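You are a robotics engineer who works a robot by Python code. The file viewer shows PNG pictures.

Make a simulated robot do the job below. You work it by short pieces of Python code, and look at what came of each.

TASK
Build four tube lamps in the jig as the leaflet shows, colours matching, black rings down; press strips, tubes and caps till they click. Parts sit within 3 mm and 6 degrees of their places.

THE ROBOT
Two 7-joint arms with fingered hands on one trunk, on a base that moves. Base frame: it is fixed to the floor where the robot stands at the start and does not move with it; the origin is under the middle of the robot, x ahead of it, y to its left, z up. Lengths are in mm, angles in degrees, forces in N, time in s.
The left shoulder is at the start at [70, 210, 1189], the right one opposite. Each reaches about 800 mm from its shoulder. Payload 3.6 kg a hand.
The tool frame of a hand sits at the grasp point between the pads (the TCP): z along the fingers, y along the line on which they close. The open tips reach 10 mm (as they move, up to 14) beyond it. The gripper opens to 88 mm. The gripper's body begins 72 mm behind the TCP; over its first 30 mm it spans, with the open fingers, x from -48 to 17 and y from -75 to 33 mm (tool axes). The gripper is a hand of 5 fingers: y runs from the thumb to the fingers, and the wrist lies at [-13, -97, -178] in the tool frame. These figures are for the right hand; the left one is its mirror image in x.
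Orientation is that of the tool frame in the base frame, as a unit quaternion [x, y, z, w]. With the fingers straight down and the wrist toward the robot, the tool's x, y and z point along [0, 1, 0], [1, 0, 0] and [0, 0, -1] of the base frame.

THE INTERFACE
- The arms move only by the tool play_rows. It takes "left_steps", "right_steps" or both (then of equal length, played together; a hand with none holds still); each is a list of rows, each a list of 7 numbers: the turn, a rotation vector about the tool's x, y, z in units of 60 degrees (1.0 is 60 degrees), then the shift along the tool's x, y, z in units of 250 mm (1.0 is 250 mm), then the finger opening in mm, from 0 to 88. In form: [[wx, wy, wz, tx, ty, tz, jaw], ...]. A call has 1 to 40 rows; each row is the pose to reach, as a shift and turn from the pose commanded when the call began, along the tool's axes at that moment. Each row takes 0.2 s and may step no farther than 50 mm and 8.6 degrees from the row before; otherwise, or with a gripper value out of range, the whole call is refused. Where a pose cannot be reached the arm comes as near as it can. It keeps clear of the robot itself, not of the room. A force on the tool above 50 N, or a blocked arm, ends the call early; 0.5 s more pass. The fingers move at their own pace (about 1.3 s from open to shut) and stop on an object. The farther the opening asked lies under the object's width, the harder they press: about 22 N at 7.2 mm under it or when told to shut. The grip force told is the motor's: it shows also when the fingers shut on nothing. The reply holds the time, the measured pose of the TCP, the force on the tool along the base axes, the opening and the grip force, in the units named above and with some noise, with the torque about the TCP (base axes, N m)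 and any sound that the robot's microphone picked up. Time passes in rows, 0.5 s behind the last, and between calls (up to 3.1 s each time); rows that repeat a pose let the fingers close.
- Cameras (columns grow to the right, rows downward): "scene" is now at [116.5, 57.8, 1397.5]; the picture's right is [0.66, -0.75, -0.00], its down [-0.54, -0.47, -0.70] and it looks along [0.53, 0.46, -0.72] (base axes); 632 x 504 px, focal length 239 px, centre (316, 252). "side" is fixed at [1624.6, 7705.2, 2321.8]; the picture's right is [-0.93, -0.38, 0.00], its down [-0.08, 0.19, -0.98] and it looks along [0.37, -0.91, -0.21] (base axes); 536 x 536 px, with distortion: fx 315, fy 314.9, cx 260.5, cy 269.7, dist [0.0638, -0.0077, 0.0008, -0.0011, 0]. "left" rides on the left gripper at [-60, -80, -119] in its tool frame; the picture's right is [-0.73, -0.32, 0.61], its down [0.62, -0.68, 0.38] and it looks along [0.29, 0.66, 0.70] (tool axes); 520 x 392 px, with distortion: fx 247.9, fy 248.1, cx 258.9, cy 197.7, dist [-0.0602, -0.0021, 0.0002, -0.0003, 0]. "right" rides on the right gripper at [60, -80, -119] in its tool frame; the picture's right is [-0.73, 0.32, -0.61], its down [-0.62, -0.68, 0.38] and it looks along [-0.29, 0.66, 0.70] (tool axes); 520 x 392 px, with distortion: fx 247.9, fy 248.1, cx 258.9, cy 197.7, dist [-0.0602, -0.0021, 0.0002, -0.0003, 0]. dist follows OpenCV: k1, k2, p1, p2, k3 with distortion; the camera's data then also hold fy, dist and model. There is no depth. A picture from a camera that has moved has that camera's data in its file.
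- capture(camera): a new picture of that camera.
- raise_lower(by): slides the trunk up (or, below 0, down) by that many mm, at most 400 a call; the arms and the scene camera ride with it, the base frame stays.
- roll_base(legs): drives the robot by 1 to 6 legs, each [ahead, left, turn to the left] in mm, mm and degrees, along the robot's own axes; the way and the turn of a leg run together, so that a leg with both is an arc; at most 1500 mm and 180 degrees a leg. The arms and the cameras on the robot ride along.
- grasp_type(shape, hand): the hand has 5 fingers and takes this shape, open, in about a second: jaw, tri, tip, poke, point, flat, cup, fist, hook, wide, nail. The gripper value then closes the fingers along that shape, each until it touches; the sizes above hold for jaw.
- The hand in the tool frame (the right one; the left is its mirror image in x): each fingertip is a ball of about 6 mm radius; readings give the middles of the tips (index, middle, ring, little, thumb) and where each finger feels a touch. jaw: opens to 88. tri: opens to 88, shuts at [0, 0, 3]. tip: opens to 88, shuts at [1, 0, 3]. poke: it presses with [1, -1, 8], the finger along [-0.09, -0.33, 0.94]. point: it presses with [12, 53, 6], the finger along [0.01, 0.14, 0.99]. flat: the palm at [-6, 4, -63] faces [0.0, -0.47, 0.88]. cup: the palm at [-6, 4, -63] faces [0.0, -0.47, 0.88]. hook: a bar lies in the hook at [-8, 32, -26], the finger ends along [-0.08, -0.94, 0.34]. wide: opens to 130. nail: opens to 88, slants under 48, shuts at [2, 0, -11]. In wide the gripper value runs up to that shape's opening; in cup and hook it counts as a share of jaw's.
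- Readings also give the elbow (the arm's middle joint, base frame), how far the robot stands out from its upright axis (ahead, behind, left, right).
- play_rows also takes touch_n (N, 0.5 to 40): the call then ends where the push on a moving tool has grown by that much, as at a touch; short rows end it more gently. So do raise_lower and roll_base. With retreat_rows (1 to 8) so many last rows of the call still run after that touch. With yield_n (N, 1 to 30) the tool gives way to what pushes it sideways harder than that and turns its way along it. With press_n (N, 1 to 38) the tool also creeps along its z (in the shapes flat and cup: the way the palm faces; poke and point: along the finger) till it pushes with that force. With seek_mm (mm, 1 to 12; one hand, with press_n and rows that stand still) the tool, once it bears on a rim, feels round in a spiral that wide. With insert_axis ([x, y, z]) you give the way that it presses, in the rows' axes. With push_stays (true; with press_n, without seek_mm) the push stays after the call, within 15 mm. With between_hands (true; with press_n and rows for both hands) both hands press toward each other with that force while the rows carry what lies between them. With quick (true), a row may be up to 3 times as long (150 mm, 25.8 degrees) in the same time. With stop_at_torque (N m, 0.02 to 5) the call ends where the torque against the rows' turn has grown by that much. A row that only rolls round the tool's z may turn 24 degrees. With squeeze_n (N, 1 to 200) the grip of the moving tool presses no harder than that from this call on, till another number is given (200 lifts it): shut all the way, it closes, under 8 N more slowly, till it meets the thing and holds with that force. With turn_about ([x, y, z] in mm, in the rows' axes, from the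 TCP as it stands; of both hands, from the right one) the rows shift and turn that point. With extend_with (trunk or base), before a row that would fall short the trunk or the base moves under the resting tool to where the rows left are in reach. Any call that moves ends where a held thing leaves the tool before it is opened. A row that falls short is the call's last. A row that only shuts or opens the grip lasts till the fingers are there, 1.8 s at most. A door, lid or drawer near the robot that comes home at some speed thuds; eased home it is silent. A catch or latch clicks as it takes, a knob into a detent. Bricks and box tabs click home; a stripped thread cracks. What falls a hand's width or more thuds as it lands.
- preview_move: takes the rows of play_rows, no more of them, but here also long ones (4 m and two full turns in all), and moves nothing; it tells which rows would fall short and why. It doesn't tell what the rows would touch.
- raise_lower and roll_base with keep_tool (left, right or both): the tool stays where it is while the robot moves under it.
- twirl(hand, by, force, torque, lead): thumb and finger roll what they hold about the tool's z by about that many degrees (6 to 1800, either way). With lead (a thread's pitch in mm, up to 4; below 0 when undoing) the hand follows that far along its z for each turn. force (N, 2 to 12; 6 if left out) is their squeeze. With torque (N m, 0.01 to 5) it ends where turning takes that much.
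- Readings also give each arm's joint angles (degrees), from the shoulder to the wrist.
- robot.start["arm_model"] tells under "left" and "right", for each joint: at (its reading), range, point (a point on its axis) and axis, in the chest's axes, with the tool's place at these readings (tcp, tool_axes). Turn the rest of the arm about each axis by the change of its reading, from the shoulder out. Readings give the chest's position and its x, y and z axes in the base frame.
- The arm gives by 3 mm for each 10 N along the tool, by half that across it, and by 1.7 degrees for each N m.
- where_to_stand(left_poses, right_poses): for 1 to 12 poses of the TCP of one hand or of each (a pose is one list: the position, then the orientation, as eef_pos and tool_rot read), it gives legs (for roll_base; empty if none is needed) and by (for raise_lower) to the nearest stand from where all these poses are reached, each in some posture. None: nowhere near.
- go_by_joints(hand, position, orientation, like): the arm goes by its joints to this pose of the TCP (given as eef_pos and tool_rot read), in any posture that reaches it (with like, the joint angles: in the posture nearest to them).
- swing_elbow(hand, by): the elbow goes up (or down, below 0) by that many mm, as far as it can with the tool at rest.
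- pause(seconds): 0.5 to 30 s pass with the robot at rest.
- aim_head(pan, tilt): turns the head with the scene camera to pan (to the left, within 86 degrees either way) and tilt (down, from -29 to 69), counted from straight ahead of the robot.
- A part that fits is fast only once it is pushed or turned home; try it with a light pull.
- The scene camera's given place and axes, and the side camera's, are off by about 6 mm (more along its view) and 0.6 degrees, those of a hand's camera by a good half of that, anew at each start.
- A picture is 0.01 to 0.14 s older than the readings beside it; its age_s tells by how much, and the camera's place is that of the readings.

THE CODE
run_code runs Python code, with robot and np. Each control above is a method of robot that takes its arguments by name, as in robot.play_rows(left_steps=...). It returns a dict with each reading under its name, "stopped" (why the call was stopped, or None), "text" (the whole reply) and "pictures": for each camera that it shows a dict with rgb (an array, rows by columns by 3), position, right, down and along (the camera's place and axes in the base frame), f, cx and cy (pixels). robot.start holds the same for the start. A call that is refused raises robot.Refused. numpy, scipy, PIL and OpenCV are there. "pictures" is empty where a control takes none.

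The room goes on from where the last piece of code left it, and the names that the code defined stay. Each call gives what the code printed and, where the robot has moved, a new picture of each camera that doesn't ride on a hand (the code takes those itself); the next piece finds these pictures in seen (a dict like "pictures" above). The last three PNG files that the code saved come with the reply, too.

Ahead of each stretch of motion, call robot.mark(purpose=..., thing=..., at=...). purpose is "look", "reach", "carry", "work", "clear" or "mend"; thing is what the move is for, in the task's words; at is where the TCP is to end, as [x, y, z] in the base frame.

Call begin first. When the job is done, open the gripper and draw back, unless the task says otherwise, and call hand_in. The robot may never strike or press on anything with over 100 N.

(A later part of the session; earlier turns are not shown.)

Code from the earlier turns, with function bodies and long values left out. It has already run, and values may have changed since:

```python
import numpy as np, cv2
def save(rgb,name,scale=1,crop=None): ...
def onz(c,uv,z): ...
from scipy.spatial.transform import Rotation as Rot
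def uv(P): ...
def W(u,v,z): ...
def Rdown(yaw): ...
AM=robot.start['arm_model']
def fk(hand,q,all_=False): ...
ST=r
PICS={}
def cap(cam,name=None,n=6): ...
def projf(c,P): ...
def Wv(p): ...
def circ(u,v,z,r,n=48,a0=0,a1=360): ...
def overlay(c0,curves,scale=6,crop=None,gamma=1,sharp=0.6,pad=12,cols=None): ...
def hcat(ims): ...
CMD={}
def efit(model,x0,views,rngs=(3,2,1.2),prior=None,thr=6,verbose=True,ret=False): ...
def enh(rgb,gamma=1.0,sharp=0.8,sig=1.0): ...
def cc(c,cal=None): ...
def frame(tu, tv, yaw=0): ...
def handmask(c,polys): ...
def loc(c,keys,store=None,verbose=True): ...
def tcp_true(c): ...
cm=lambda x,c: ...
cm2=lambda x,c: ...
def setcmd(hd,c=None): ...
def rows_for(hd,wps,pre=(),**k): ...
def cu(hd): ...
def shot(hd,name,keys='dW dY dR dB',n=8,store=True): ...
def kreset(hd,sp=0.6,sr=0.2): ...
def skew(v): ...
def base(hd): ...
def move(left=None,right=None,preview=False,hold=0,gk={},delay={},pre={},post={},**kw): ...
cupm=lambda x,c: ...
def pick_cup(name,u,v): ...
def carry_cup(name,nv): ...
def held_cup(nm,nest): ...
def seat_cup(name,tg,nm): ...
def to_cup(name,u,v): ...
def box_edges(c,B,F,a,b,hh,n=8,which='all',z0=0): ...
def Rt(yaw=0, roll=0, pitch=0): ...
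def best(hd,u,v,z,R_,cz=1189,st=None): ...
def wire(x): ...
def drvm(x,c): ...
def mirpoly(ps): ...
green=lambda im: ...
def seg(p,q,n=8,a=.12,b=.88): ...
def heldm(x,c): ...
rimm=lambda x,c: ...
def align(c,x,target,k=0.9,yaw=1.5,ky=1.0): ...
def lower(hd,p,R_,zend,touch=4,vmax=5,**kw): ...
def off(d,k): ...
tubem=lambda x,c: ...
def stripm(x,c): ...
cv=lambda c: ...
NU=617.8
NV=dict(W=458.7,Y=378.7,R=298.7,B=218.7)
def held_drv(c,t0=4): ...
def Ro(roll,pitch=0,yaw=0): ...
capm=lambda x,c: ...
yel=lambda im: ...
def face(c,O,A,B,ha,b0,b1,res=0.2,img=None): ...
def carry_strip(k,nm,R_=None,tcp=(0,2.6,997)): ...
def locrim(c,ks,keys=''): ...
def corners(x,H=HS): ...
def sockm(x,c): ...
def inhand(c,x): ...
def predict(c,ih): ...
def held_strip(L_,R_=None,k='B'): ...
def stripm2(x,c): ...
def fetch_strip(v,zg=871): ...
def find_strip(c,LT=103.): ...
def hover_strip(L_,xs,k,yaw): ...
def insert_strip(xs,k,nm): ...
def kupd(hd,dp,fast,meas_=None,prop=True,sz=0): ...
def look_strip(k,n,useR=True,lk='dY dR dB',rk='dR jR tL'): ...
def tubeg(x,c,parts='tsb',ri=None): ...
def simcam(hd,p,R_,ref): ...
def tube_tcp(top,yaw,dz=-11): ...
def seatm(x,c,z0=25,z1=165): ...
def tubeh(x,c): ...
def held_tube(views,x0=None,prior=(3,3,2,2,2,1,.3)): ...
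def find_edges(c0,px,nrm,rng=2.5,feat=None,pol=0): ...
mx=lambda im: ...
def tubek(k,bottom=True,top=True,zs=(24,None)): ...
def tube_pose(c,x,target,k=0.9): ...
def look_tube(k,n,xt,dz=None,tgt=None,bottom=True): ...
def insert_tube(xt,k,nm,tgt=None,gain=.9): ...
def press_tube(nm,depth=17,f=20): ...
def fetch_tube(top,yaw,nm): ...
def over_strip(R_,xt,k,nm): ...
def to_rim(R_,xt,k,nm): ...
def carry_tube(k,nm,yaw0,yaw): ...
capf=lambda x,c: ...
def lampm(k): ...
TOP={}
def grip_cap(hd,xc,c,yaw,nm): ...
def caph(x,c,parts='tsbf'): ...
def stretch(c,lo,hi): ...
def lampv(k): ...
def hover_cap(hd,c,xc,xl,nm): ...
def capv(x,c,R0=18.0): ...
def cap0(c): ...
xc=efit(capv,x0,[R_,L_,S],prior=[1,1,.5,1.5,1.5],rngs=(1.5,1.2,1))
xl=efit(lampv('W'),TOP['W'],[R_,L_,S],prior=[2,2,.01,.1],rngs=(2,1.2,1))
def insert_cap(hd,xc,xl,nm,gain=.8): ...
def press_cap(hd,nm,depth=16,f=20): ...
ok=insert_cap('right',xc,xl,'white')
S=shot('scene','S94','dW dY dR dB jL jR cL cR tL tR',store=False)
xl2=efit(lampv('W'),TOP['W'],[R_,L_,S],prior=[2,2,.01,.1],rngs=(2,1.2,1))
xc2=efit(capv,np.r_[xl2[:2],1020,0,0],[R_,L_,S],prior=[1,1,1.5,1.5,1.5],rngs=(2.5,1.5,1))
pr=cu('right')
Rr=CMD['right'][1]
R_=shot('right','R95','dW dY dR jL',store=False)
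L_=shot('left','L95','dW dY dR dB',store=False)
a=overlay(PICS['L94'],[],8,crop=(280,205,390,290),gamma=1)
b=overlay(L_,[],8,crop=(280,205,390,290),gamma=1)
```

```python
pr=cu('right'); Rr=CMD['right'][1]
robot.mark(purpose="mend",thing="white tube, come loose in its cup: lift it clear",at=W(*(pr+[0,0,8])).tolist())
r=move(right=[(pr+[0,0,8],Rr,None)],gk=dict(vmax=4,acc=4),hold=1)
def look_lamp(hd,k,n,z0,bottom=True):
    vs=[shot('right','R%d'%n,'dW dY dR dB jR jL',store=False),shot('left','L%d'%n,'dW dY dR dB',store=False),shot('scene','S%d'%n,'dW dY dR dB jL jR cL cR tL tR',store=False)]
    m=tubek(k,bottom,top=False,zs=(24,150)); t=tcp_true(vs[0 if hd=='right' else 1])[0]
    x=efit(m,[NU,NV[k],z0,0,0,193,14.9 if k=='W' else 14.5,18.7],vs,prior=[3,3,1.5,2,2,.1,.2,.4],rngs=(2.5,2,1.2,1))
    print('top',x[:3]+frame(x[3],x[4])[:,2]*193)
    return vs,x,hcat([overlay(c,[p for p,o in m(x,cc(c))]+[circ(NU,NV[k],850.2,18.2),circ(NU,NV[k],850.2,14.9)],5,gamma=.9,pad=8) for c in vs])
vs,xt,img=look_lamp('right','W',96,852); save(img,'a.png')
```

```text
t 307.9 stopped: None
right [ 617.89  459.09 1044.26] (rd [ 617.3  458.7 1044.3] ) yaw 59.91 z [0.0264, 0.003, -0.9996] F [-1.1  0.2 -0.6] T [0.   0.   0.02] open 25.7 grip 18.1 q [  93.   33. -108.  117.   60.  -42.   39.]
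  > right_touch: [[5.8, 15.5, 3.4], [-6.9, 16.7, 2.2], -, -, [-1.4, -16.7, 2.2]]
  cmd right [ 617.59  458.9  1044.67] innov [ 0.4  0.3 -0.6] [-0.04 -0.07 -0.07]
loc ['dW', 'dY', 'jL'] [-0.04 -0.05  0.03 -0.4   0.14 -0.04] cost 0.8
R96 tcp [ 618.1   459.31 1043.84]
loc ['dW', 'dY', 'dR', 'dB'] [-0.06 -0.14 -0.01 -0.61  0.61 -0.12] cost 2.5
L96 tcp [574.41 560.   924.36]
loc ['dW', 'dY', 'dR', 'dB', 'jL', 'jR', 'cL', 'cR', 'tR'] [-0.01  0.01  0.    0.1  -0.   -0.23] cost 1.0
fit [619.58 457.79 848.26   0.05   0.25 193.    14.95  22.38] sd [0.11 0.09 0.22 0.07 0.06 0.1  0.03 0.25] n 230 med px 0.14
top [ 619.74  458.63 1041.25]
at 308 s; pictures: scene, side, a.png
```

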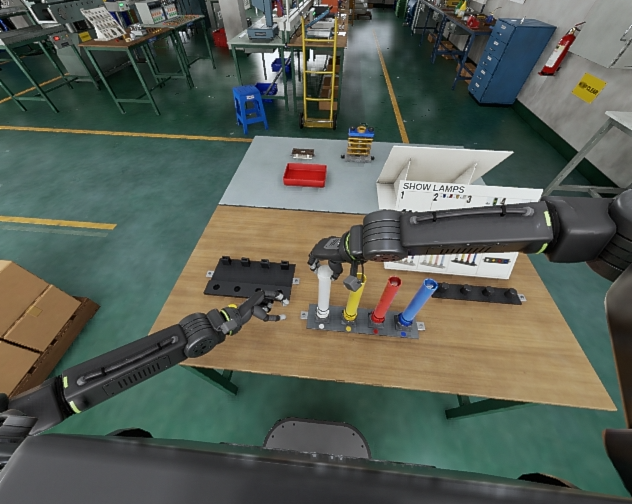

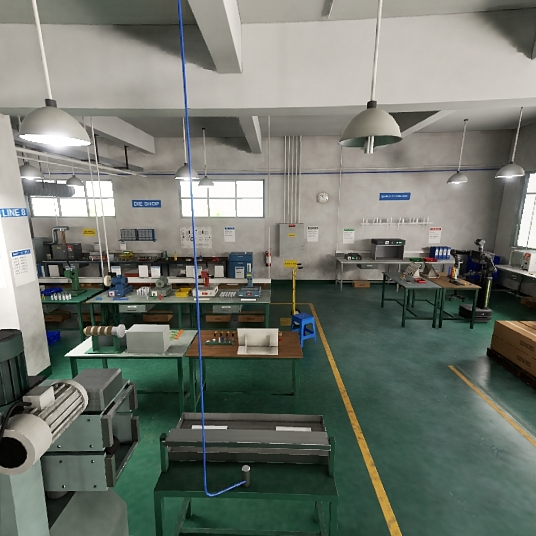

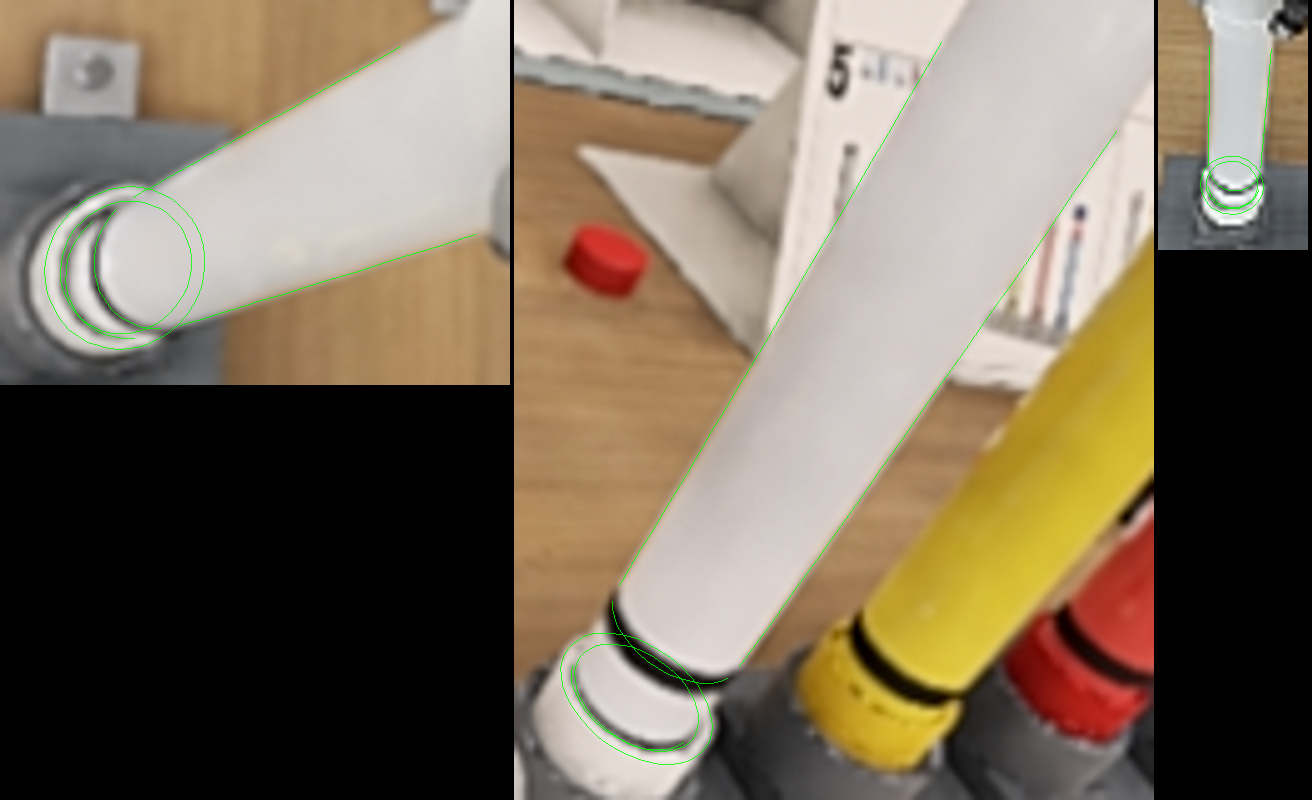

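```python
pr=cu('right'); Rr=CMD['right'][1]; d=np.array([-1.5,.75])
robot.mark(purpose="mend",thing="white tube back into its base cup",at=W(*(pr+[*d,-13])).tolist())
r=move(right=[(pr+[*d,.3],Rr,None),(pr+[*d,-4.8],Rr,None)],gk=dict(vmax=2,wmax=2,acc=2,blend=.2),touch_n=2.5)
if not r['stopped'] and uv(r['right_wrist_force'])[2]<1.8:
    pr=cu('right')
    robot.mark(purpose="mend",thing="press the white tube home in its base cup",at=W(*(pr+[0,0,-9])).tolist())
    r=move(right=[(pr+[0,-.6,-7],Rr,None),(pr+[-.1,-1.7,-13.5],Rr,None)],gk=dict(vmax=1.6,wmax=2,acc=2,blend=.5),touch_n=11)
    print(r.get('heard'))
vs,xt,img=look_lamp('right','W',97,839,bottom=False); save(img,'a.png')
```

```text
t 309.1 stopped: None
right [ 616.69  460.82 1040.38] (rd [ 617.1  460.9 1040.9] ) yaw 59.95 z [0.0251, 0.0027, -0.9997] F [-0.5 -0.2 -0.5] T [ 0.01 -0.   -0.02] open 25.1 grip 17.9 q [  93.   32. -109.  117.   59.  -42.   39.]
  > right_touch: [[6.3, 15.6, 2.7], [-7.1, 16.6, 2.8], -, -, [-0.3, -18.3, 1.7]]
  cmd right [ 616.23  459.91 1039.98] innov [0.6 1.2 0.5] [-0.05  0.01 -0.02]
t 311.7 stopped: stopped in row 9 (right hand): the force on the tool changed by as much as was asked; the commanded pose now lies on the row's line, as far along as the tool got
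right [ 616.87  459.06 1032.76] (rd [ 615.7  459.1 1032.5] ) yaw 60.12 z [0.0275, 0.0066, -0.9996] F [ 0.2 -0.5  3.5] T [-0.02 -0.   -0.04] open 25.2 grip 18.1 q [  91.   33. -109.  117.   58.  -41.   40.]
  > right_touch: [[5.2, 15.8, 2.8], [-7.6, 17.2, 3.5], -, -, [0.9, -18.5, 2.8]]
  > heard: snap
  > stopped in row 9 (right hand): the force on the tool changed by as much as was asked; the commanded pose now lies on the row's line, as far along as the tool got
  cmd right [ 616.25  459.26 1032.35] innov [ 0.6 -0.  -1.1] [ 0.17 -0.12  0.15]
snap
loc ['dW', 'dY', 'jL'] [-0.02 -0.07  0.1  -0.81 -0.08  0.11] cost 2.4
R97 tcp [ 617.25  459.15 1032.31]
loc ['dW', 'dY', 'dR', 'dB'] [-0.05 -0.14  0.01 -0.59  0.54 -0.04] cost 2.4
L97 tcp [574.51 559.98 924.26]
loc ['dW', 'dY', 'dR', 'dB', 'jL', 'jR', 'cL', 'cR', 'tR'] [-0.01  0.01 -0.    0.11 -0.02 -0.2 ] cost 1.2
fit [617.83 458.77 840.26   0.16  -0.08 193.    14.96  18.75] sd [0.11 0.1  0.46 0.08 0.06 0.1  0.03 0.41] n 191 med px 0.10
top [ 618.38  458.51 1033.26]
at 312 s; pictures: scene, side, a.png
```

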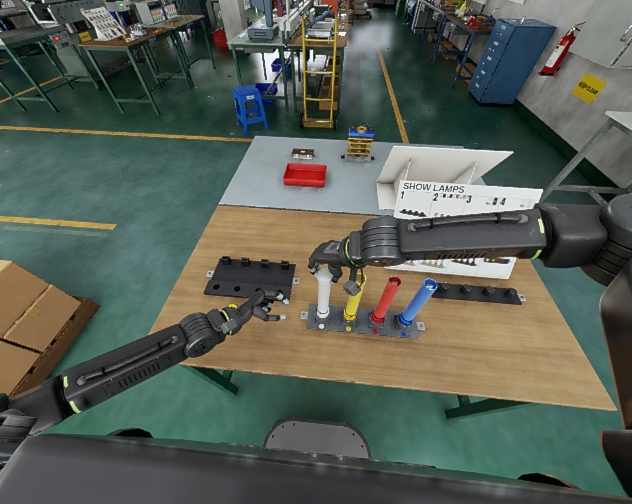

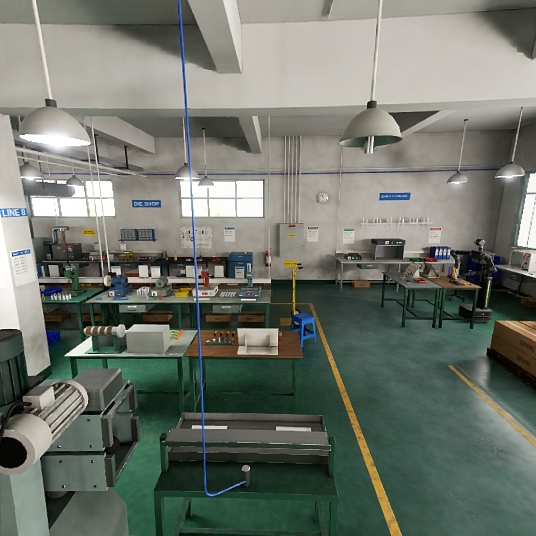

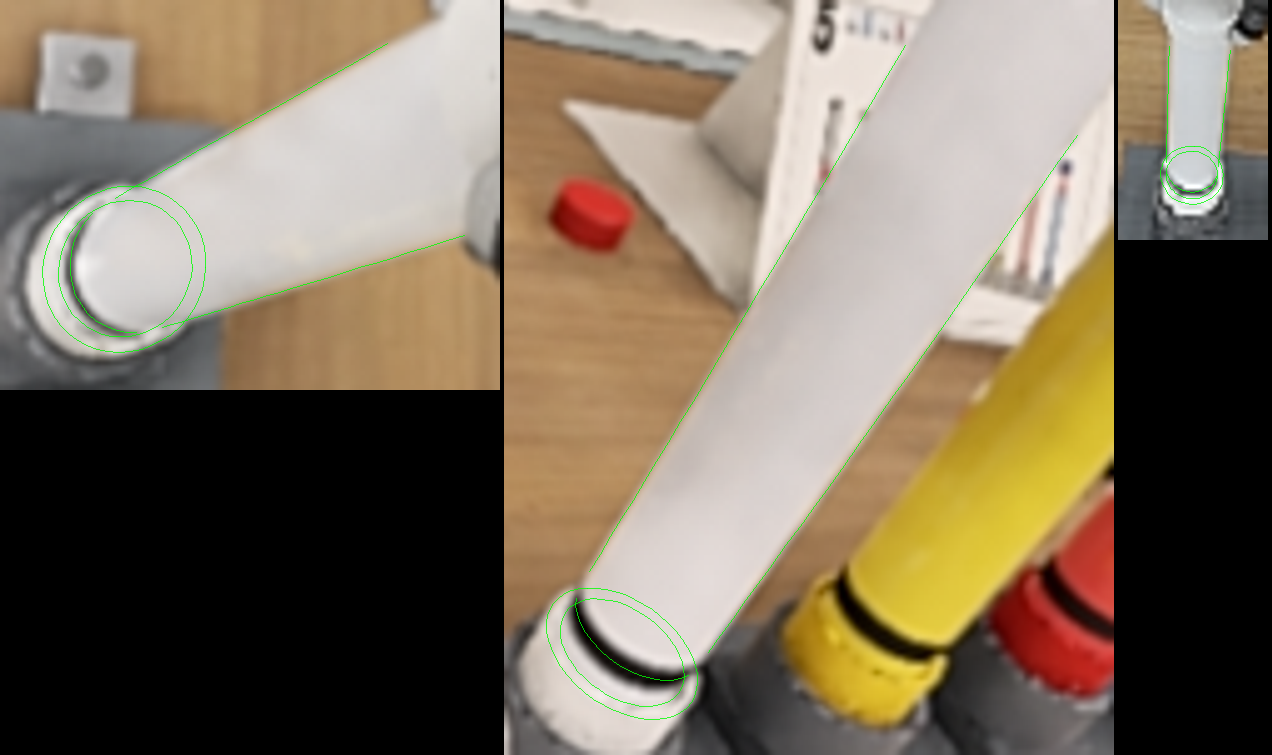

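```python
pr=cu('right'); Rr=CMD['right'][1]
robot.mark(purpose="work",thing="try the white lamp's fits with a light pull",at=W(*(pr+[0,0,5.5])).tolist())
r=move(right=[(pr+[0,.2,5.5],Rr,None)],gk=dict(vmax=2.5,acc=2.5),hold=1)
L_=shot('left','L98','dW dY dR dB',store=False)
save(hcat([overlay(c,[],8,crop=(280,205,390,290),gamma=1) for c in (PICS['L97'],L_)]),'a.png')
```

```text
t 312.7 stopped: None
right [ 616.81  459.7  1036.49] (rd [ 616.1  459.2 1036.6] ) yaw 59.98 z [0.0265, 0.0063, -0.9996] F [-0.1  0.  -0.9] T [0.   0.   0.02] open 24.6 grip 18.4 q [  92.   32. -108.  117.   58.  -42.   39.]
  > right_touch: [[5.4, 15.6, 4.0], [-5.6, 17.6, 2.8], -, -, [-1.0, -16.6, 1.1]]
  cmd right [ 616.37  459.51 1036.95] innov [ 0.6  0.2 -1.4] [ 0.14 -0.05 -0.  ]
loc ['dW', 'dY', 'dR', 'dB'] [-0.06 -0.15  0.   -0.48  0.62 -0.05] cost 2.9
L98 tcp [574.37 560.02 924.43]
at 313 s; pictures: scene, side, a.png
```

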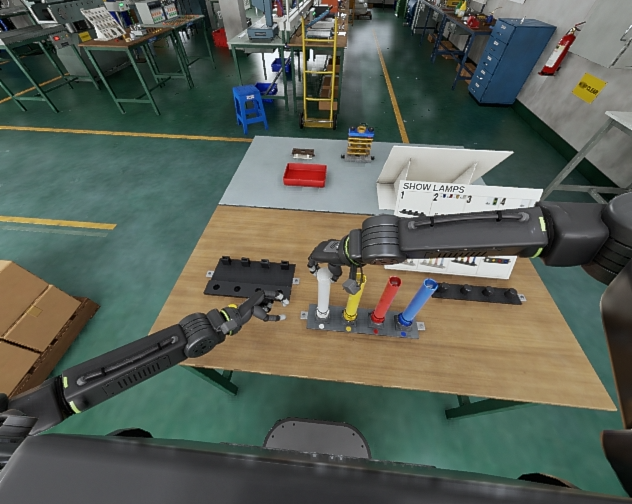

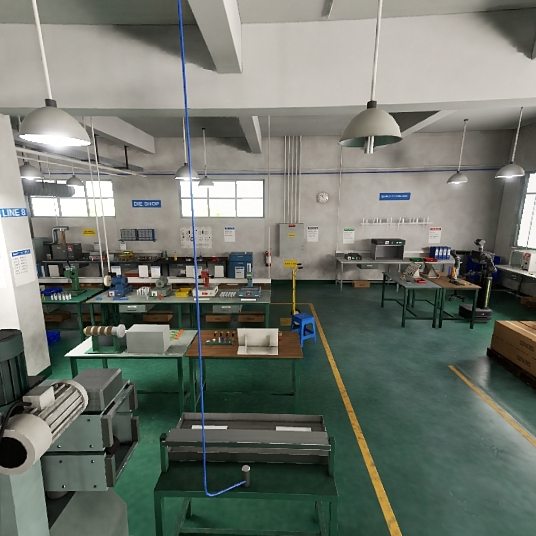

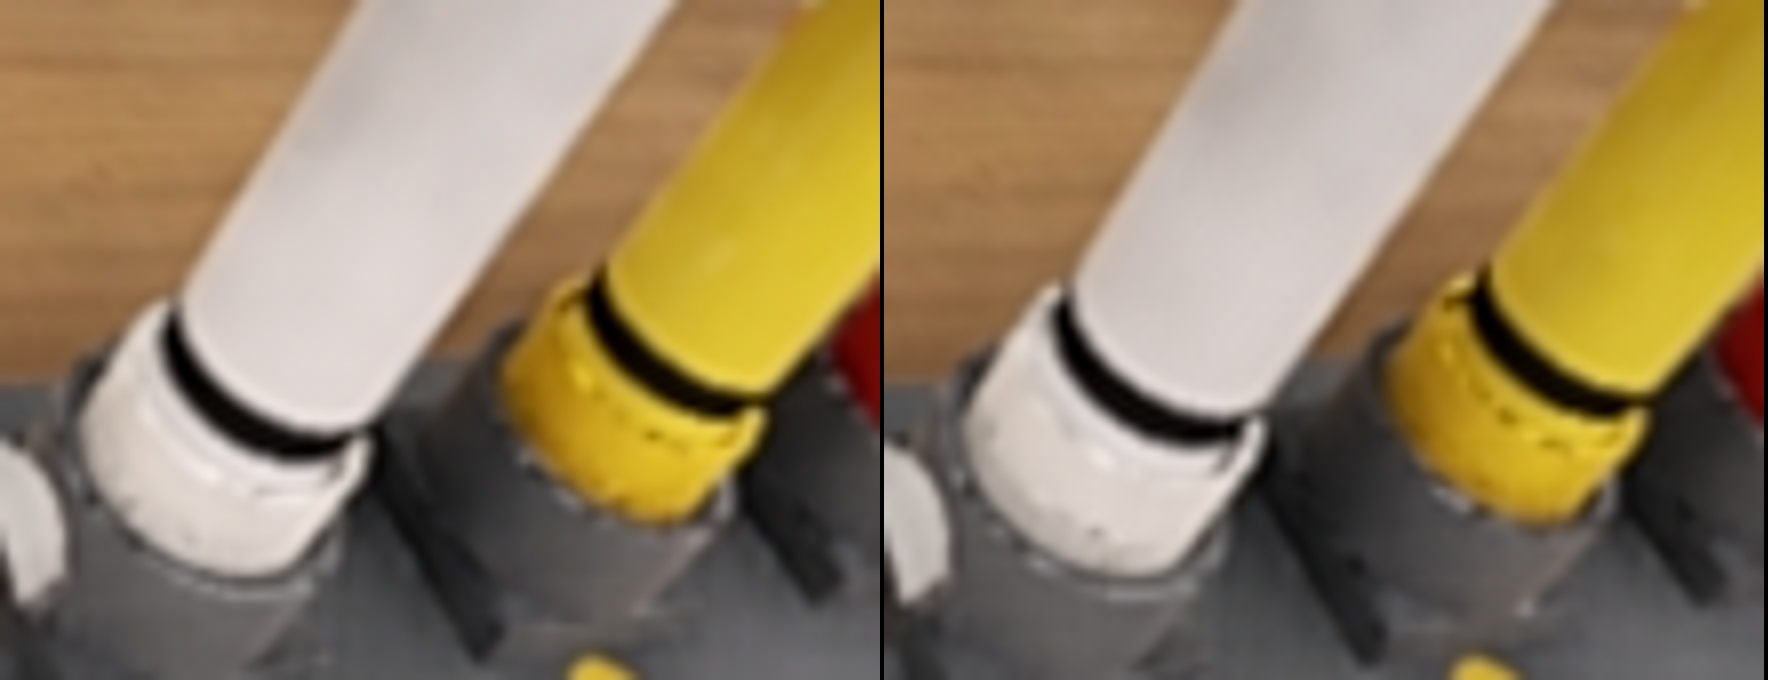

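```python
q=ST['right_joint angles']; P,Rq,pts,axs=fk('right',q,True); print(pts.round(0)); print(AM['left']['range'])
print(np.linalg.norm(pts[3]-pts[1]),np.linalg.norm(pts[5]-pts[3]))
S=PICS['S97']; c=cc(S)
for px in[(317,418),(262,445),(372,448)]:
    print([uv(onz(c,px,z)).round(0) for z in(100,200,300)])
for px in[(155,355),(232,392),(455,415),(545,400),(185,360),(500,392)]:
    print(px,[uv(onz(c,px,z)).round(0) for z in(0,30,150)])
sd=cap('side',None,4)
save(hcat([overlay(S,[],3,crop=(120,330,560,504),gamma=.55)]),'a.png'); save(enh(sd['rgb'],.6,.8),'b.png',8,crop=(400,230,520,335))
print([k for k in PICS][:80])
```

```text
[[  68. -144.    0.]
 [  68. -212.    0.]
 [ 145. -261.    2.]
 [ 342. -353.   -0.]
 [ 378. -268.  -29.]
 [ 394.  -78.  -84.]
 [ 412.  -49. -128.]]
[[-66.0, 170.0], [-23.0, 147.0], [-147.0, 147.0], [2.0, 144.0], [-164.0, 164.0], [-81.0, 81.0], [-172.0, 172.0]]
308.2070916782096 292.70141022341875
[array([414., 449., 100.]), array([406., 449., 200.]), array([399., 449., 300.])]
[array([290., 688., 100.]), array([291., 671., 200.]), array([292., 654., 300.])]
[array([326., 191., 100.]), array([325., 210., 200.]), array([324., 228., 300.])]
(155, 355) [array([ 637., 1436.,    0.]), array([ 630., 1416.,   30.]), array([ 604., 1337.,  150.])]
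(232, 392) [array([493., 921.,   0.]), array([490., 911.,  30.]), array([475., 874., 150.])]
(455, 415) [array([ 503., -265.,    0.]), array([ 499., -251.,   30.]), array([ 483., -193.,  150.])]
(545, 400) [array([ 618., -767.,    0.]), array([ 612., -743.,   30.]), array([ 587., -645.,  150.])]
(185, 360) [array([ 627., 1247.,    0.]), array([ 620., 1231.,   30.]), array([ 595., 1167.,  150.])]
(500, 392) [array([ 634., -540.,    0.]), array([ 628., -520.,   30.]), array([ 602., -440.,  150.])]
['S0', 'L0', 'R0', 'S1', 'L1', 'R1', 'L2', 'R2', 'L3', 'L4', 'L5', 'R5', 'L6', 'L7', 'L8', 'R8', 'L9', 'L10', 'L11', 'L12', 'L13', 'L14', 'R14', 'S14', 'L15', 'R15', 'L16', 'R16', 'L17', 'R17', 'L18', 'R19', 'L19', 'S19', 'L20', 'R20', 'R21', 'L22', 'R22', 'R23', 'L23', 'L24', 'R24', 'L25', 'L26', 'L27', 'L28', 'L29', 'L30', 'R30', 'L31', 'R31', 'L32', 'S31', 'L33', 'R33', 'L34', 'R34', 'L35', 'R35', 'L36', 'R36', 'L37', 'R37', 'L38', 'R38', 'L39', 'R39', 'L40', 'R40', 'L41', 'R41', 'L42', 'R42', 'L43', 'R43', 'L44', 'R44', 'L45', 'R45']
at 313 s; pictures: a.png, b.png
```

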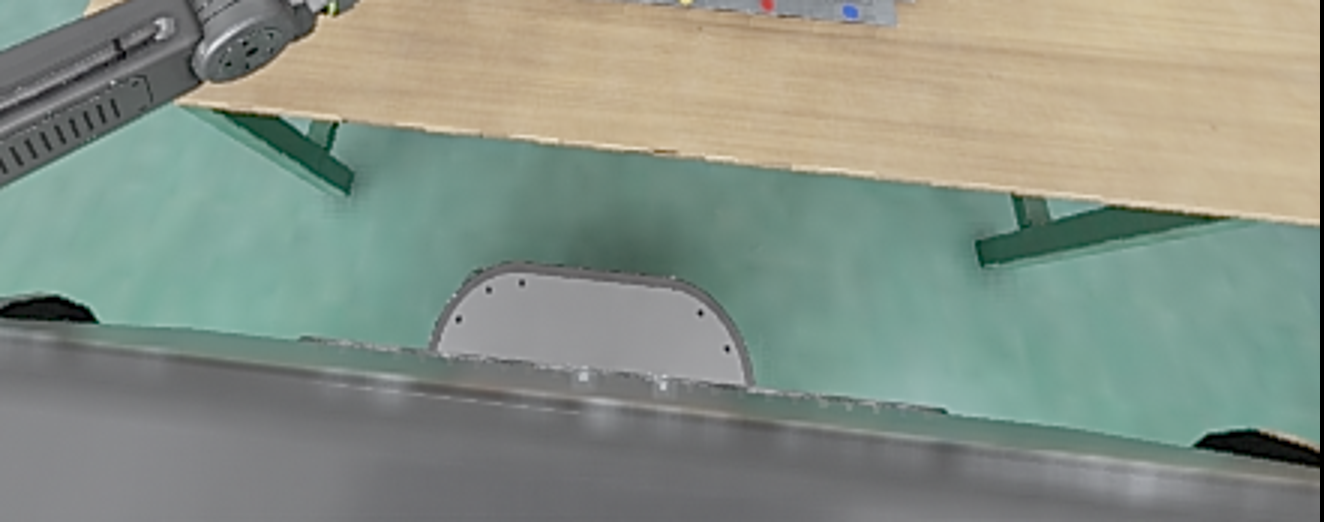

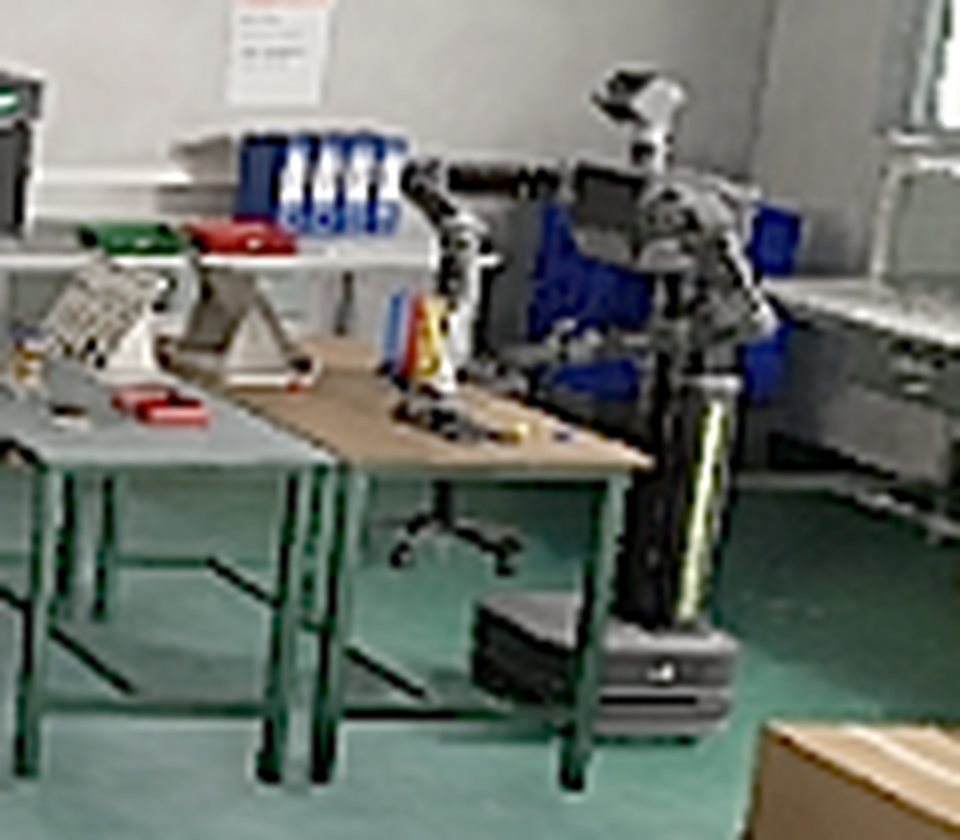

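```python
ref=PICS['R97']
for p,R_ in [((570,120,940),Ro(60,-6,3)),((555,125,945),Ro(60,-6,8)),((545,130,950),Ro(60,-6,12)),((545,125,950),Ro(55,-6,14))]:
    c=simcam('right',p,R_,ref); print(p,'cam',uv(c['position']).round(0),best('right',*p,R_,1300,st=(174,444))[:2],'thumb',projf(c,np.array([W(*p)+R_@[0,-19,2]])).round(0))
    for k in 'BRY': print('   ',k,projf(c,Wv(np.array([[NU,NV[k],850],[NU,NV[k],1035]]))).round(0).tolist())
```

```text
(570, 120, 940) cam [ 483.   47. 1044.] (np.float64(0.0), -46) thumb [[235. 269.]]
    B [[212.0, 259.0], [106.0, 99.0]]
    R [[161.0, 255.0], [52.0, 122.0]]
    Y [[122.0, 252.0], [17.0, 138.0]]
(555, 125, 945) cam [ 475.   45. 1049.] (np.float64(0.0), -42) thumb [[235. 269.]]
    B [[230.0, 247.0], [139.0, 91.0]]
    R [[182.0, 240.0], [88.0, 110.0]]
    Y [[144.0, 235.0], [54.0, 124.0]]
(545, 130, 950) cam [ 470.   45. 1054.] (np.float64(0.0), -40) thumb [[235. 269.]]
    B [[244.0, 240.0], [164.0, 87.0]]
    R [[198.0, 232.0], [114.0, 104.0]]
    Y [[162.0, 225.0], [81.0, 116.0]]
(545, 125, 950) cam [ 471.   46. 1059.] (np.float64(0.0), -43) thumb [[235. 269.]]
    B [[236.0, 234.0], [169.0, 76.0]]
    R [[190.0, 222.0], [115.0, 87.0]]
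    Y [[154.0, 212.0], [80.0, 95.0]]
at 313 s; pictures: none, as the robot has not moved
```

```python
pr=cu('right'); Rr=CMD['right'][1]
robot.mark(purpose="work",thing="set the white lamp back in its nest",at=W(*(pr+[0,0,-4.5])).tolist())
r=move(right=[(pr+[-.1,-.2,-6],Rr,None)],gk=dict(vmax=2,acc=2),touch_n=3)
pr=cu('right'); Pw=(562,118,942); Rw=Ro(60,-6,4)
robot.mark(purpose="clear",thing="white cap",at=W(*Pw).tolist())
mv=dict(right=[(pr+[0,0,55],Rr,48),((590,170,1080),Ro(8,0,28),36),((562,95,1010),Ro(42,-4,10),26),(Pw,Rw,24)],pre=dict(right=[48]),gk=dict(blend=[22,45,35],acc=13))
if not r.get('heard') and 'every row is in reach' in move(**mv,preview=True)['text']:
    move(**mv)
    yaw=-10; G=Rdown(yaw); g=tube_tcp((608.8,739.7,811),yaw,0)
    robot.mark(purpose="reach",thing="yellow cap",at=W(*g).tolist())
    mv=dict(left=[((g[0]-5,g[1]-20,905),Ro(-8,0,yaw),50),(g+[0,0,26],G,52)],gk=dict(blend=[35],acc=12))
    if 'every row is in reach' in move(**mv,preview=True)['text']: move(**mv,hold=1)
    L_=shot('left','L99','',store=False); R_=shot('right','R99','dW dY dR dB',store=False); S=shot('scene','S99','dW dY dR dB jL jR cL cR tL tR',store=False)
    xc=efit(capf,[608.8,739.7,815.9,18],[L_],prior=[3,3,.5,.3],rngs=(4,3,2,1.2))
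    save(hcat([overlay(L_,[p for p,o in capf(xc,cc(L_))],6,gamma=.8,pad=30),overlay(R_,[],1.8,crop=(0,0,520,392),gamma=.8)]),'a.png')
```

```text
t 314.3 stopped: stopped in row 4 (right hand): the force on the tool changed by as much as was asked; the commanded pose now lies on the row's line, as far along as the tool got
right [ 617.13  460.07 1033.06] (rd [ 617.1  459.4 1033.6] ) yaw 60.10 z [0.0251, 0.0062, -0.9997] F [-0.5  1.  -0.6] T [0.   0.   0.02] open 25.4 grip 18.1 q [  91.   32. -108.  117.   58.  -42.   39.]
  > right_touch: [[5.3, 15.4, 2.9], [-5.5, 16.3, 3.3], -, -, [0.9, -18.7, 2.4]]
  > stopped in row 4 (right hand): the force on the tool changed by as much as was asked; the commanded pose now lies on the row's line, as far along as the tool got
  cmd right [ 616.47  459.52 1033.07] innov [ 0.8  0.7 -0.1] [0.11 0.04 0.12]
20 rows; right hand would fall short: row 17, 18, 19, 20 (row 17: joint 3, 5 at its end (1 is at the shoulder); short by 12.0 mm and 4.0 degrees; another posture of the arm reaches the last pose; with extend_with the robot looks for a place from which the rows are in reach)
right
at 314 s; pictures: scene, side
```

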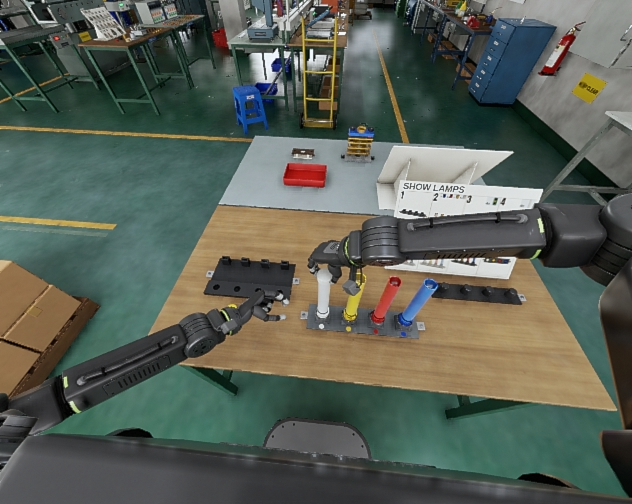

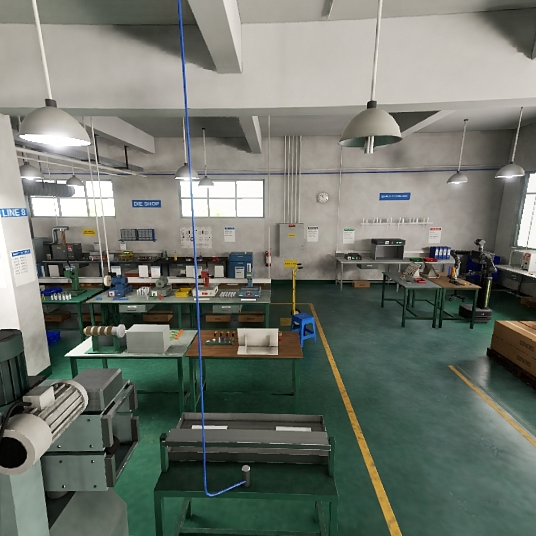

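```python
pr=cu('right'); Rr=CMD['right'][1]
alts={
 'A':[(pr+[0,0,55],Rr,48),((590,170,1080),Ro(0,0,10),36),((562,100,1000),Ro(15,-4,-8),26),((562,118,942),Ro(60,-6,4),24)],
 'B':[(pr+[0,0,55],Rr,48),((590,170,1080),Ro(0,0,25),36),((562,100,950),Ro(5,0,5),26),((562,118,942),Ro(60,-6,4),24)],
 'C':[(pr+[0,0,55],Rr,48),((590,170,1080),Ro(15,-15,30),36),((562,100,1000),Ro(40,-20,15),26),((562,118,942),Ro(60,-10,8),24)],
 'D':[(pr+[0,0,55],Rr,48),((590,170,1080),Ro(0,0,35),36),((570,110,1000),Ro(20,-10,20),26),((570,118,950),Ro(40,-12,20),24)],
 'E':[(pr+[0,0,55],Rr,48),((590,170,1080),Ro(0,-15,45),36),((600,100,1000),Ro(0,-30,45),26),((610,110,965),Ro(10,-40,45),24)],
}
for k,w in alts.items():
    print(k); move(right=w,pre=dict(right=[48]),gk=dict(blend=[22,45,35],acc=13),preview=True)
    p,R_=w[-1][:2]; c=simcam('right',p,R_,ref); print('  cam',uv(c['position']).round(0),[(k,projf(c,Wv(np.array([[NU,NV[k],850],[NU,NV[k],1035]]))).round(0).tolist()) for k in 'BRY'])
```

```text
A
22 rows; every row is in reach
right 
  cam [ 476.   44. 1046.] [('B', [[216.0, 253.0], [116.0, 97.0]]), ('R', [[166.0, 249.0], [63.0, 119.0]]), ('Y', [[128.0, 246.0], [28.0, 134.0]])]
B
23 rows; right hand would fall short: row 21, 22, 23 (row 21: joint 1 at its end (1 is at the shoulder); short by 2.0 mm and 4.0 degrees; another posture of the arm reaches the last pose; with extend_with the robot looks for a place from which the rows are in reach)
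right 
  cam [ 476.   44. 1046.] [('B', [[216.0, 253.0], [116.0, 97.0]]), ('R', [[166.0, 249.0], [63.0, 119.0]]), ('Y', [[128.0, 246.0], [28.0, 134.0]])]
C
19 rows; right hand would fall short: row 15, 16, 17, 18, 19 (row 15: joint 3, 5 at its end (1 is at the shoulder); short by 12.0 mm and 4.0 degrees; another posture of the arm reaches the last pose; with extend_with the robot looks for a place from which the rows are in reach)
right 
  cam [ 473.   43. 1042.] [('B', [[216.0, 256.0], [121.0, 98.0]]), ('R', [[167.0, 252.0], [70.0, 119.0]]), ('Y', [[129.0, 248.0], [35.0, 134.0]])]
D
18 rows; right hand would fall short: row 16, 17, 18 (row 16: joint 3, 5 at its end (1 is at the shoulder); short by 6.0 mm and 2.0 degrees; another posture of the arm reaches the last pose; with extend_with the robot looks for a place from which the rows are in reach)
right 
  cam [ 482.   63. 1063.] [('B', [[196.0, 240.0], [166.0, 59.0]]), ('R', [[149.0, 215.0], [102.0, 52.0]]), ('Y', [[112.0, 194.0], [58.0, 49.0]])]
E
16 rows; right hand would fall short: row 13, 14, 15, 16 (row 13: joint 3, 5 at its end (1 is at the shoulder); short by 22.0 mm and 4.0 degrees; another posture of the arm reaches the last pose; with extend_with the robot looks for a place from which the rows are in reach)
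right 
  cam [ 479.   47. 1015.] [('B', [[112.0, 267.0], [208.0, 89.0]]), ('R', [[84.0, 218.0], [161.0, 64.0]]), ('Y', [[64.0, 182.0], [128.0, 48.0]])]
at 314 s; pictures: scene, side
```

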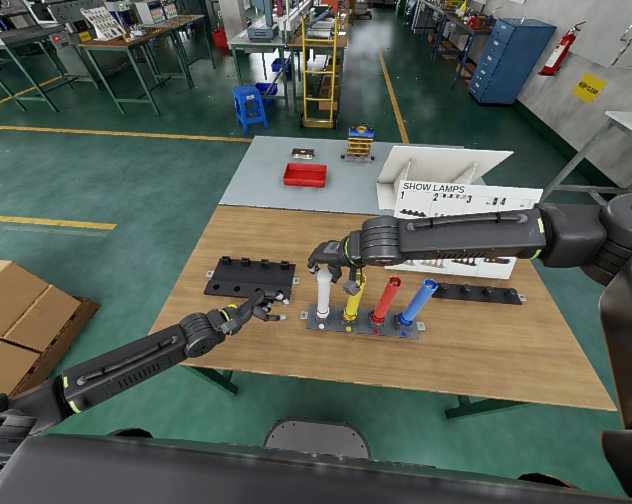

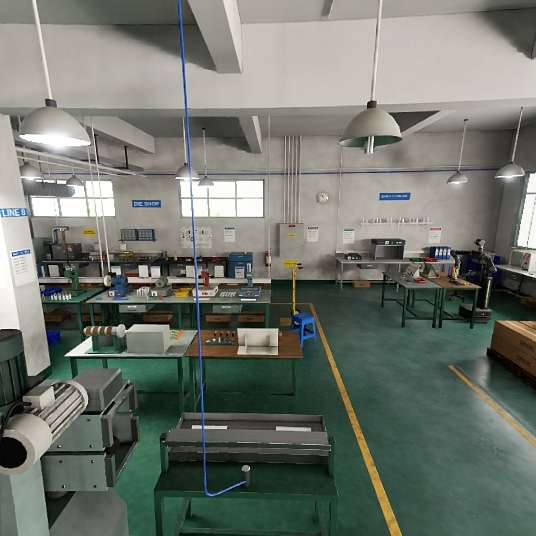

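```python
for p,R_ in [((585,60,1010),Rdown(40)),((590,70,1000),Ro(0,-12,40)),((590,75,990),Ro(8,-15,35))]:
    w=[(pr+[0,0,55],Rr,48),((598,160,1082),Rdown(45),36),(p,R_,24)]
    move(right=w,pre=dict(right=[48]),gk=dict(blend=[22,45],acc=13),preview=True)
    c=simcam('right',p,R_,ref); print('  cam',uv(c['position']).round(0),[(k,projf(c,Wv(np.array([[NU,NV[k],850],[NU,NV[k],1035]]))).round(0).tolist()) for k in 'BRY'])
```

```text
15 rows; every row is in reach
right 
  cam [ 489.   52. 1130.] [('B', [[153.0, 151.0], [227.0, 28.0]]), ('R', [[139.0, 100.0], [198.0, -36.0]]), ('Y', [[126.0, 56.0], [176.0, -82.0]])]
15 rows; every row is in reach
right 
  cam [ 476.   47. 1101.] [('B', [[132.0, 178.0], [219.0, 49.0]]), ('R', [[116.0, 128.0], [186.0, -5.0]]), ('Y', [[102.0, 86.0], [161.0, -45.0]])]
15 rows; every row is in reach
right 
  cam [ 478.   48. 1092.] [('B', [[131.0, 199.0], [197.0, 51.0]]), ('R', [[105.0, 152.0], [153.0, 4.0]]), ('Y', [[85.0, 112.0], [122.0, -30.0]])]
at 314 s; pictures: scene, side
```

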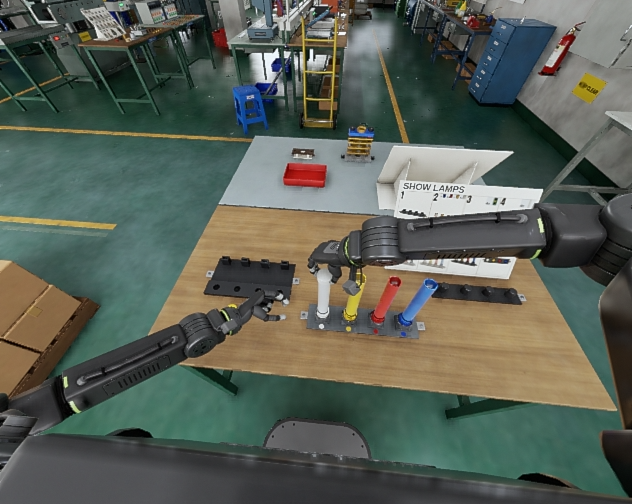

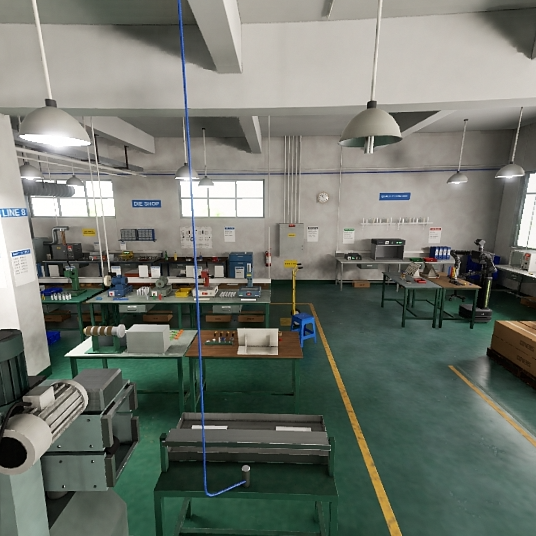

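```python
for p,R_ in [((570,90,1050),Ro(0,-20,62)),((560,100,1040),Ro(10,-22,60)),((560,100,1040),Ro(20,-18,55)),((570,100,1020),Ro(15,-25,62))]:
    w=[(pr+[0,0,55],Rr,48),((590,190,1084),Rot.from_matrix([Rr,R_]).mean().as_matrix(),36),(p,R_,24)]
    move(right=w,pre=dict(right=[48]),gk=dict(blend=[22,45],acc=13),preview=True)
    c=simcam('right',p,R_,ref); print('  cam',uv(c['position']).round(0),[(k,projf(c,Wv(np.array([[NU,NV[k],850],[NU,NV[k],1035]]))).round(0).tolist()) for k in 'BRY'],best('right',*p,R_,1300,st=(174,444)))
```

```text
14 rows; every row is in reach
right 
  cam [ 467.   15. 1135.] [('B', [[158.0, 243.0], [242.0, 156.0]]), ('R', [[158.0, 201.0], [229.0, 116.0]]), ('Y', [[157.0, 168.0], [219.0, 88.0]])] (np.float64(0.0), -16, [83.0, 96.0, -105.0, 106.0, 148.0, -46.0, -88.0])
14 rows; every row is in reach
right 
  cam [ 466.   18. 1130.] [('B', [[182.0, 263.0], [251.0, 161.0]]), ('R', [[174.0, 221.0], [230.0, 125.0]]), ('Y', [[168.0, 189.0], [215.0, 99.0]])] (np.float64(0.0), -33, [72.0, 94.0, -98.0, 104.0, -25.0, 48.0, 93.0])
14 rows; every row is in reach
right 
  cam [ 478.   21. 1143.] [('B', [[202.0, 261.0], [247.0, 153.0]]), ('R', [[188.0, 222.0], [221.0, 119.0]]), ('Y', [[177.0, 191.0], [203.0, 94.0]])] (np.float64(0.0), -12, [70.0, 92.0, -95.0, 101.0, 152.0, -51.0, -73.0])
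14 rows; every row is in reach
right 
  cam [ 482.    9. 1107.] [('B', [[189.0, 267.0], [252.0, 150.0]]), ('R', [[179.0, 227.0], [228.0, 120.0]]), ('Y', [[172.0, 196.0], [212.0, 100.0]])] (np.float64(0.0), -28, [65.0, 88.0, -95.0, 95.0, -17.0, 53.0, 88.0])
at 314 s; pictures: scene, side
```

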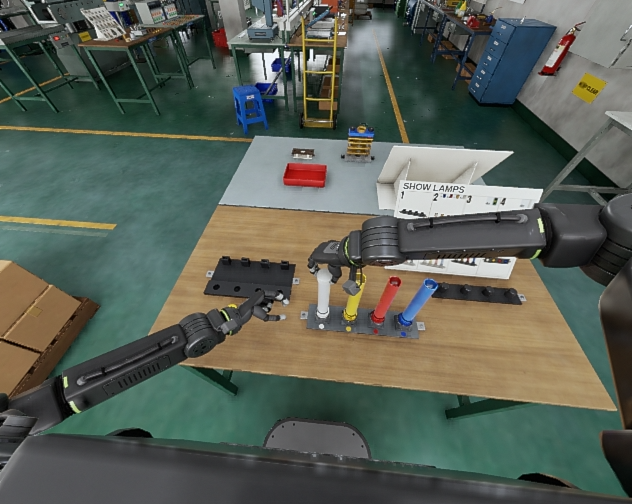

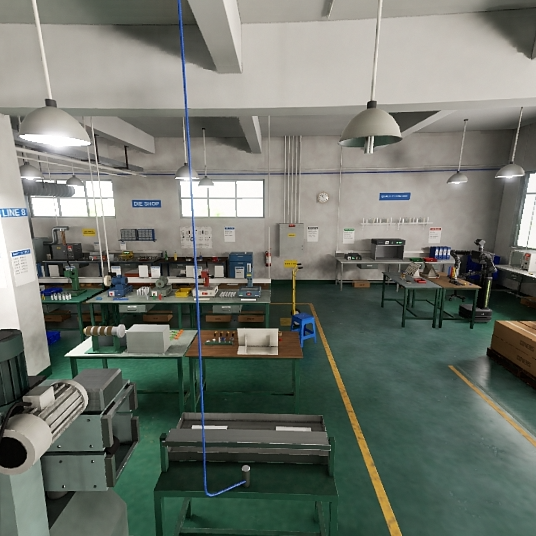

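```python
pr=cu('right'); Rr=CMD['right'][1]; Pw=(578,55,1048); Rw=Ro(0,-18,60)
robot.mark(purpose="clear",thing="white cap",at=W(*Pw).tolist())
mv=dict(right=[(pr+[0,0,52],Rr,48),((592,180,1082),Ro(0,-10,60),36),(Pw,Rw,24)],pre=dict(right=[48]),gk=dict(blend=[22,45],acc=13))
if 'every row is in reach' in move(**mv,preview=True)['text']:
    move(**mv)
    yaw=-10; G=Rdown(yaw); g=tube_tcp((608.8,739.7,811),yaw,0)
    robot.mark(purpose="reach",thing="yellow cap",at=W(*g).tolist())
    mv=dict(left=[((g[0]-5,g[1]-20,905),Ro(-8,0,yaw),50),(g+[0,0,26],G,52)],gk=dict(blend=[35],acc=12))
    if 'every row is in reach' in move(**mv,preview=True)['text']: move(**mv,hold=1)
    L_=shot('left','L99','',store=False); R_=shot('right','R99','dW dY dR dB jR',store=False); S=shot('scene','S99','dW dY dR dB jL jR cL cR tL tR',store=False)
    xc=efit(capf,[608.8,739.7,815.9,18],[L_],prior=[3,3,.5,.3],rngs=(4,3,2,1.2))
    save(hcat([overlay(L_,[p for p,o in capf(xc,cc(L_))],6,gamma=.8,pad=30),overlay(R_,[],1.8,crop=(0,0,520,392),gamma=.8)]),'a.png')
```

```text
15 rows; every row is in reach
right 
t 319.9 stopped: None
right [ 576.7    54.1  1048.45] (rd [ 576.6   53.7 1048.2] ) yaw 60.05 z [0.1573, 0.27, -0.9499] F [ 0.5 -0.1 -0.8] T [-0.01 -0.01  0.  ] open 25.1 grip 0.0 q [  92.   98. -111.  102.  146.  -50.  -87.]
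  cmd right [ 577.65   54.8  1048.1 ] innov [-1.3 -0.9  0.5] [ 0.14 -0.17  0.02]
12 rows; every row is in reach
left 
t 323.4 stopped: None
left [608.15 739.23 838.47] (rd [607.9 739.  838.5] ) yaw -10.09 z [0.0033, -0.0004, -1.0] F [-0.3 -0.2 -0.2] T [-0.01 -0.02 -0.01] open 51.0 grip 0.0 q [ 13.  63. -51. 106.  23. -37.  48.]
  cmd left [608.2  739.54 837.77] innov [ 0.2 -0.6  1.5] [-0.02 -0.19 -0.09]
L99 tcp [608.37 739.47 838.44]
loc ['dW', 'dY', 'dR', 'dB', 'jR'] [-0.07 -0.02 -0.06 -0.14  0.16  0.2 ] cost 1.4
R99 tcp [ 576.82   54.56 1048.41]
loc ['dW', 'dY', 'dR', 'dB', 'jL', 'jR', 'cL', 'cR'] [-0.02 -0.01 -0.05  0.04  0.   -0.23] cost 1.4
fit [609.53 739.26 815.67  17.81] sd [0.09 0.06 0.16 0.05] n 82 med px 0.12
at 323 s; pictures: scene, side, a.png
```

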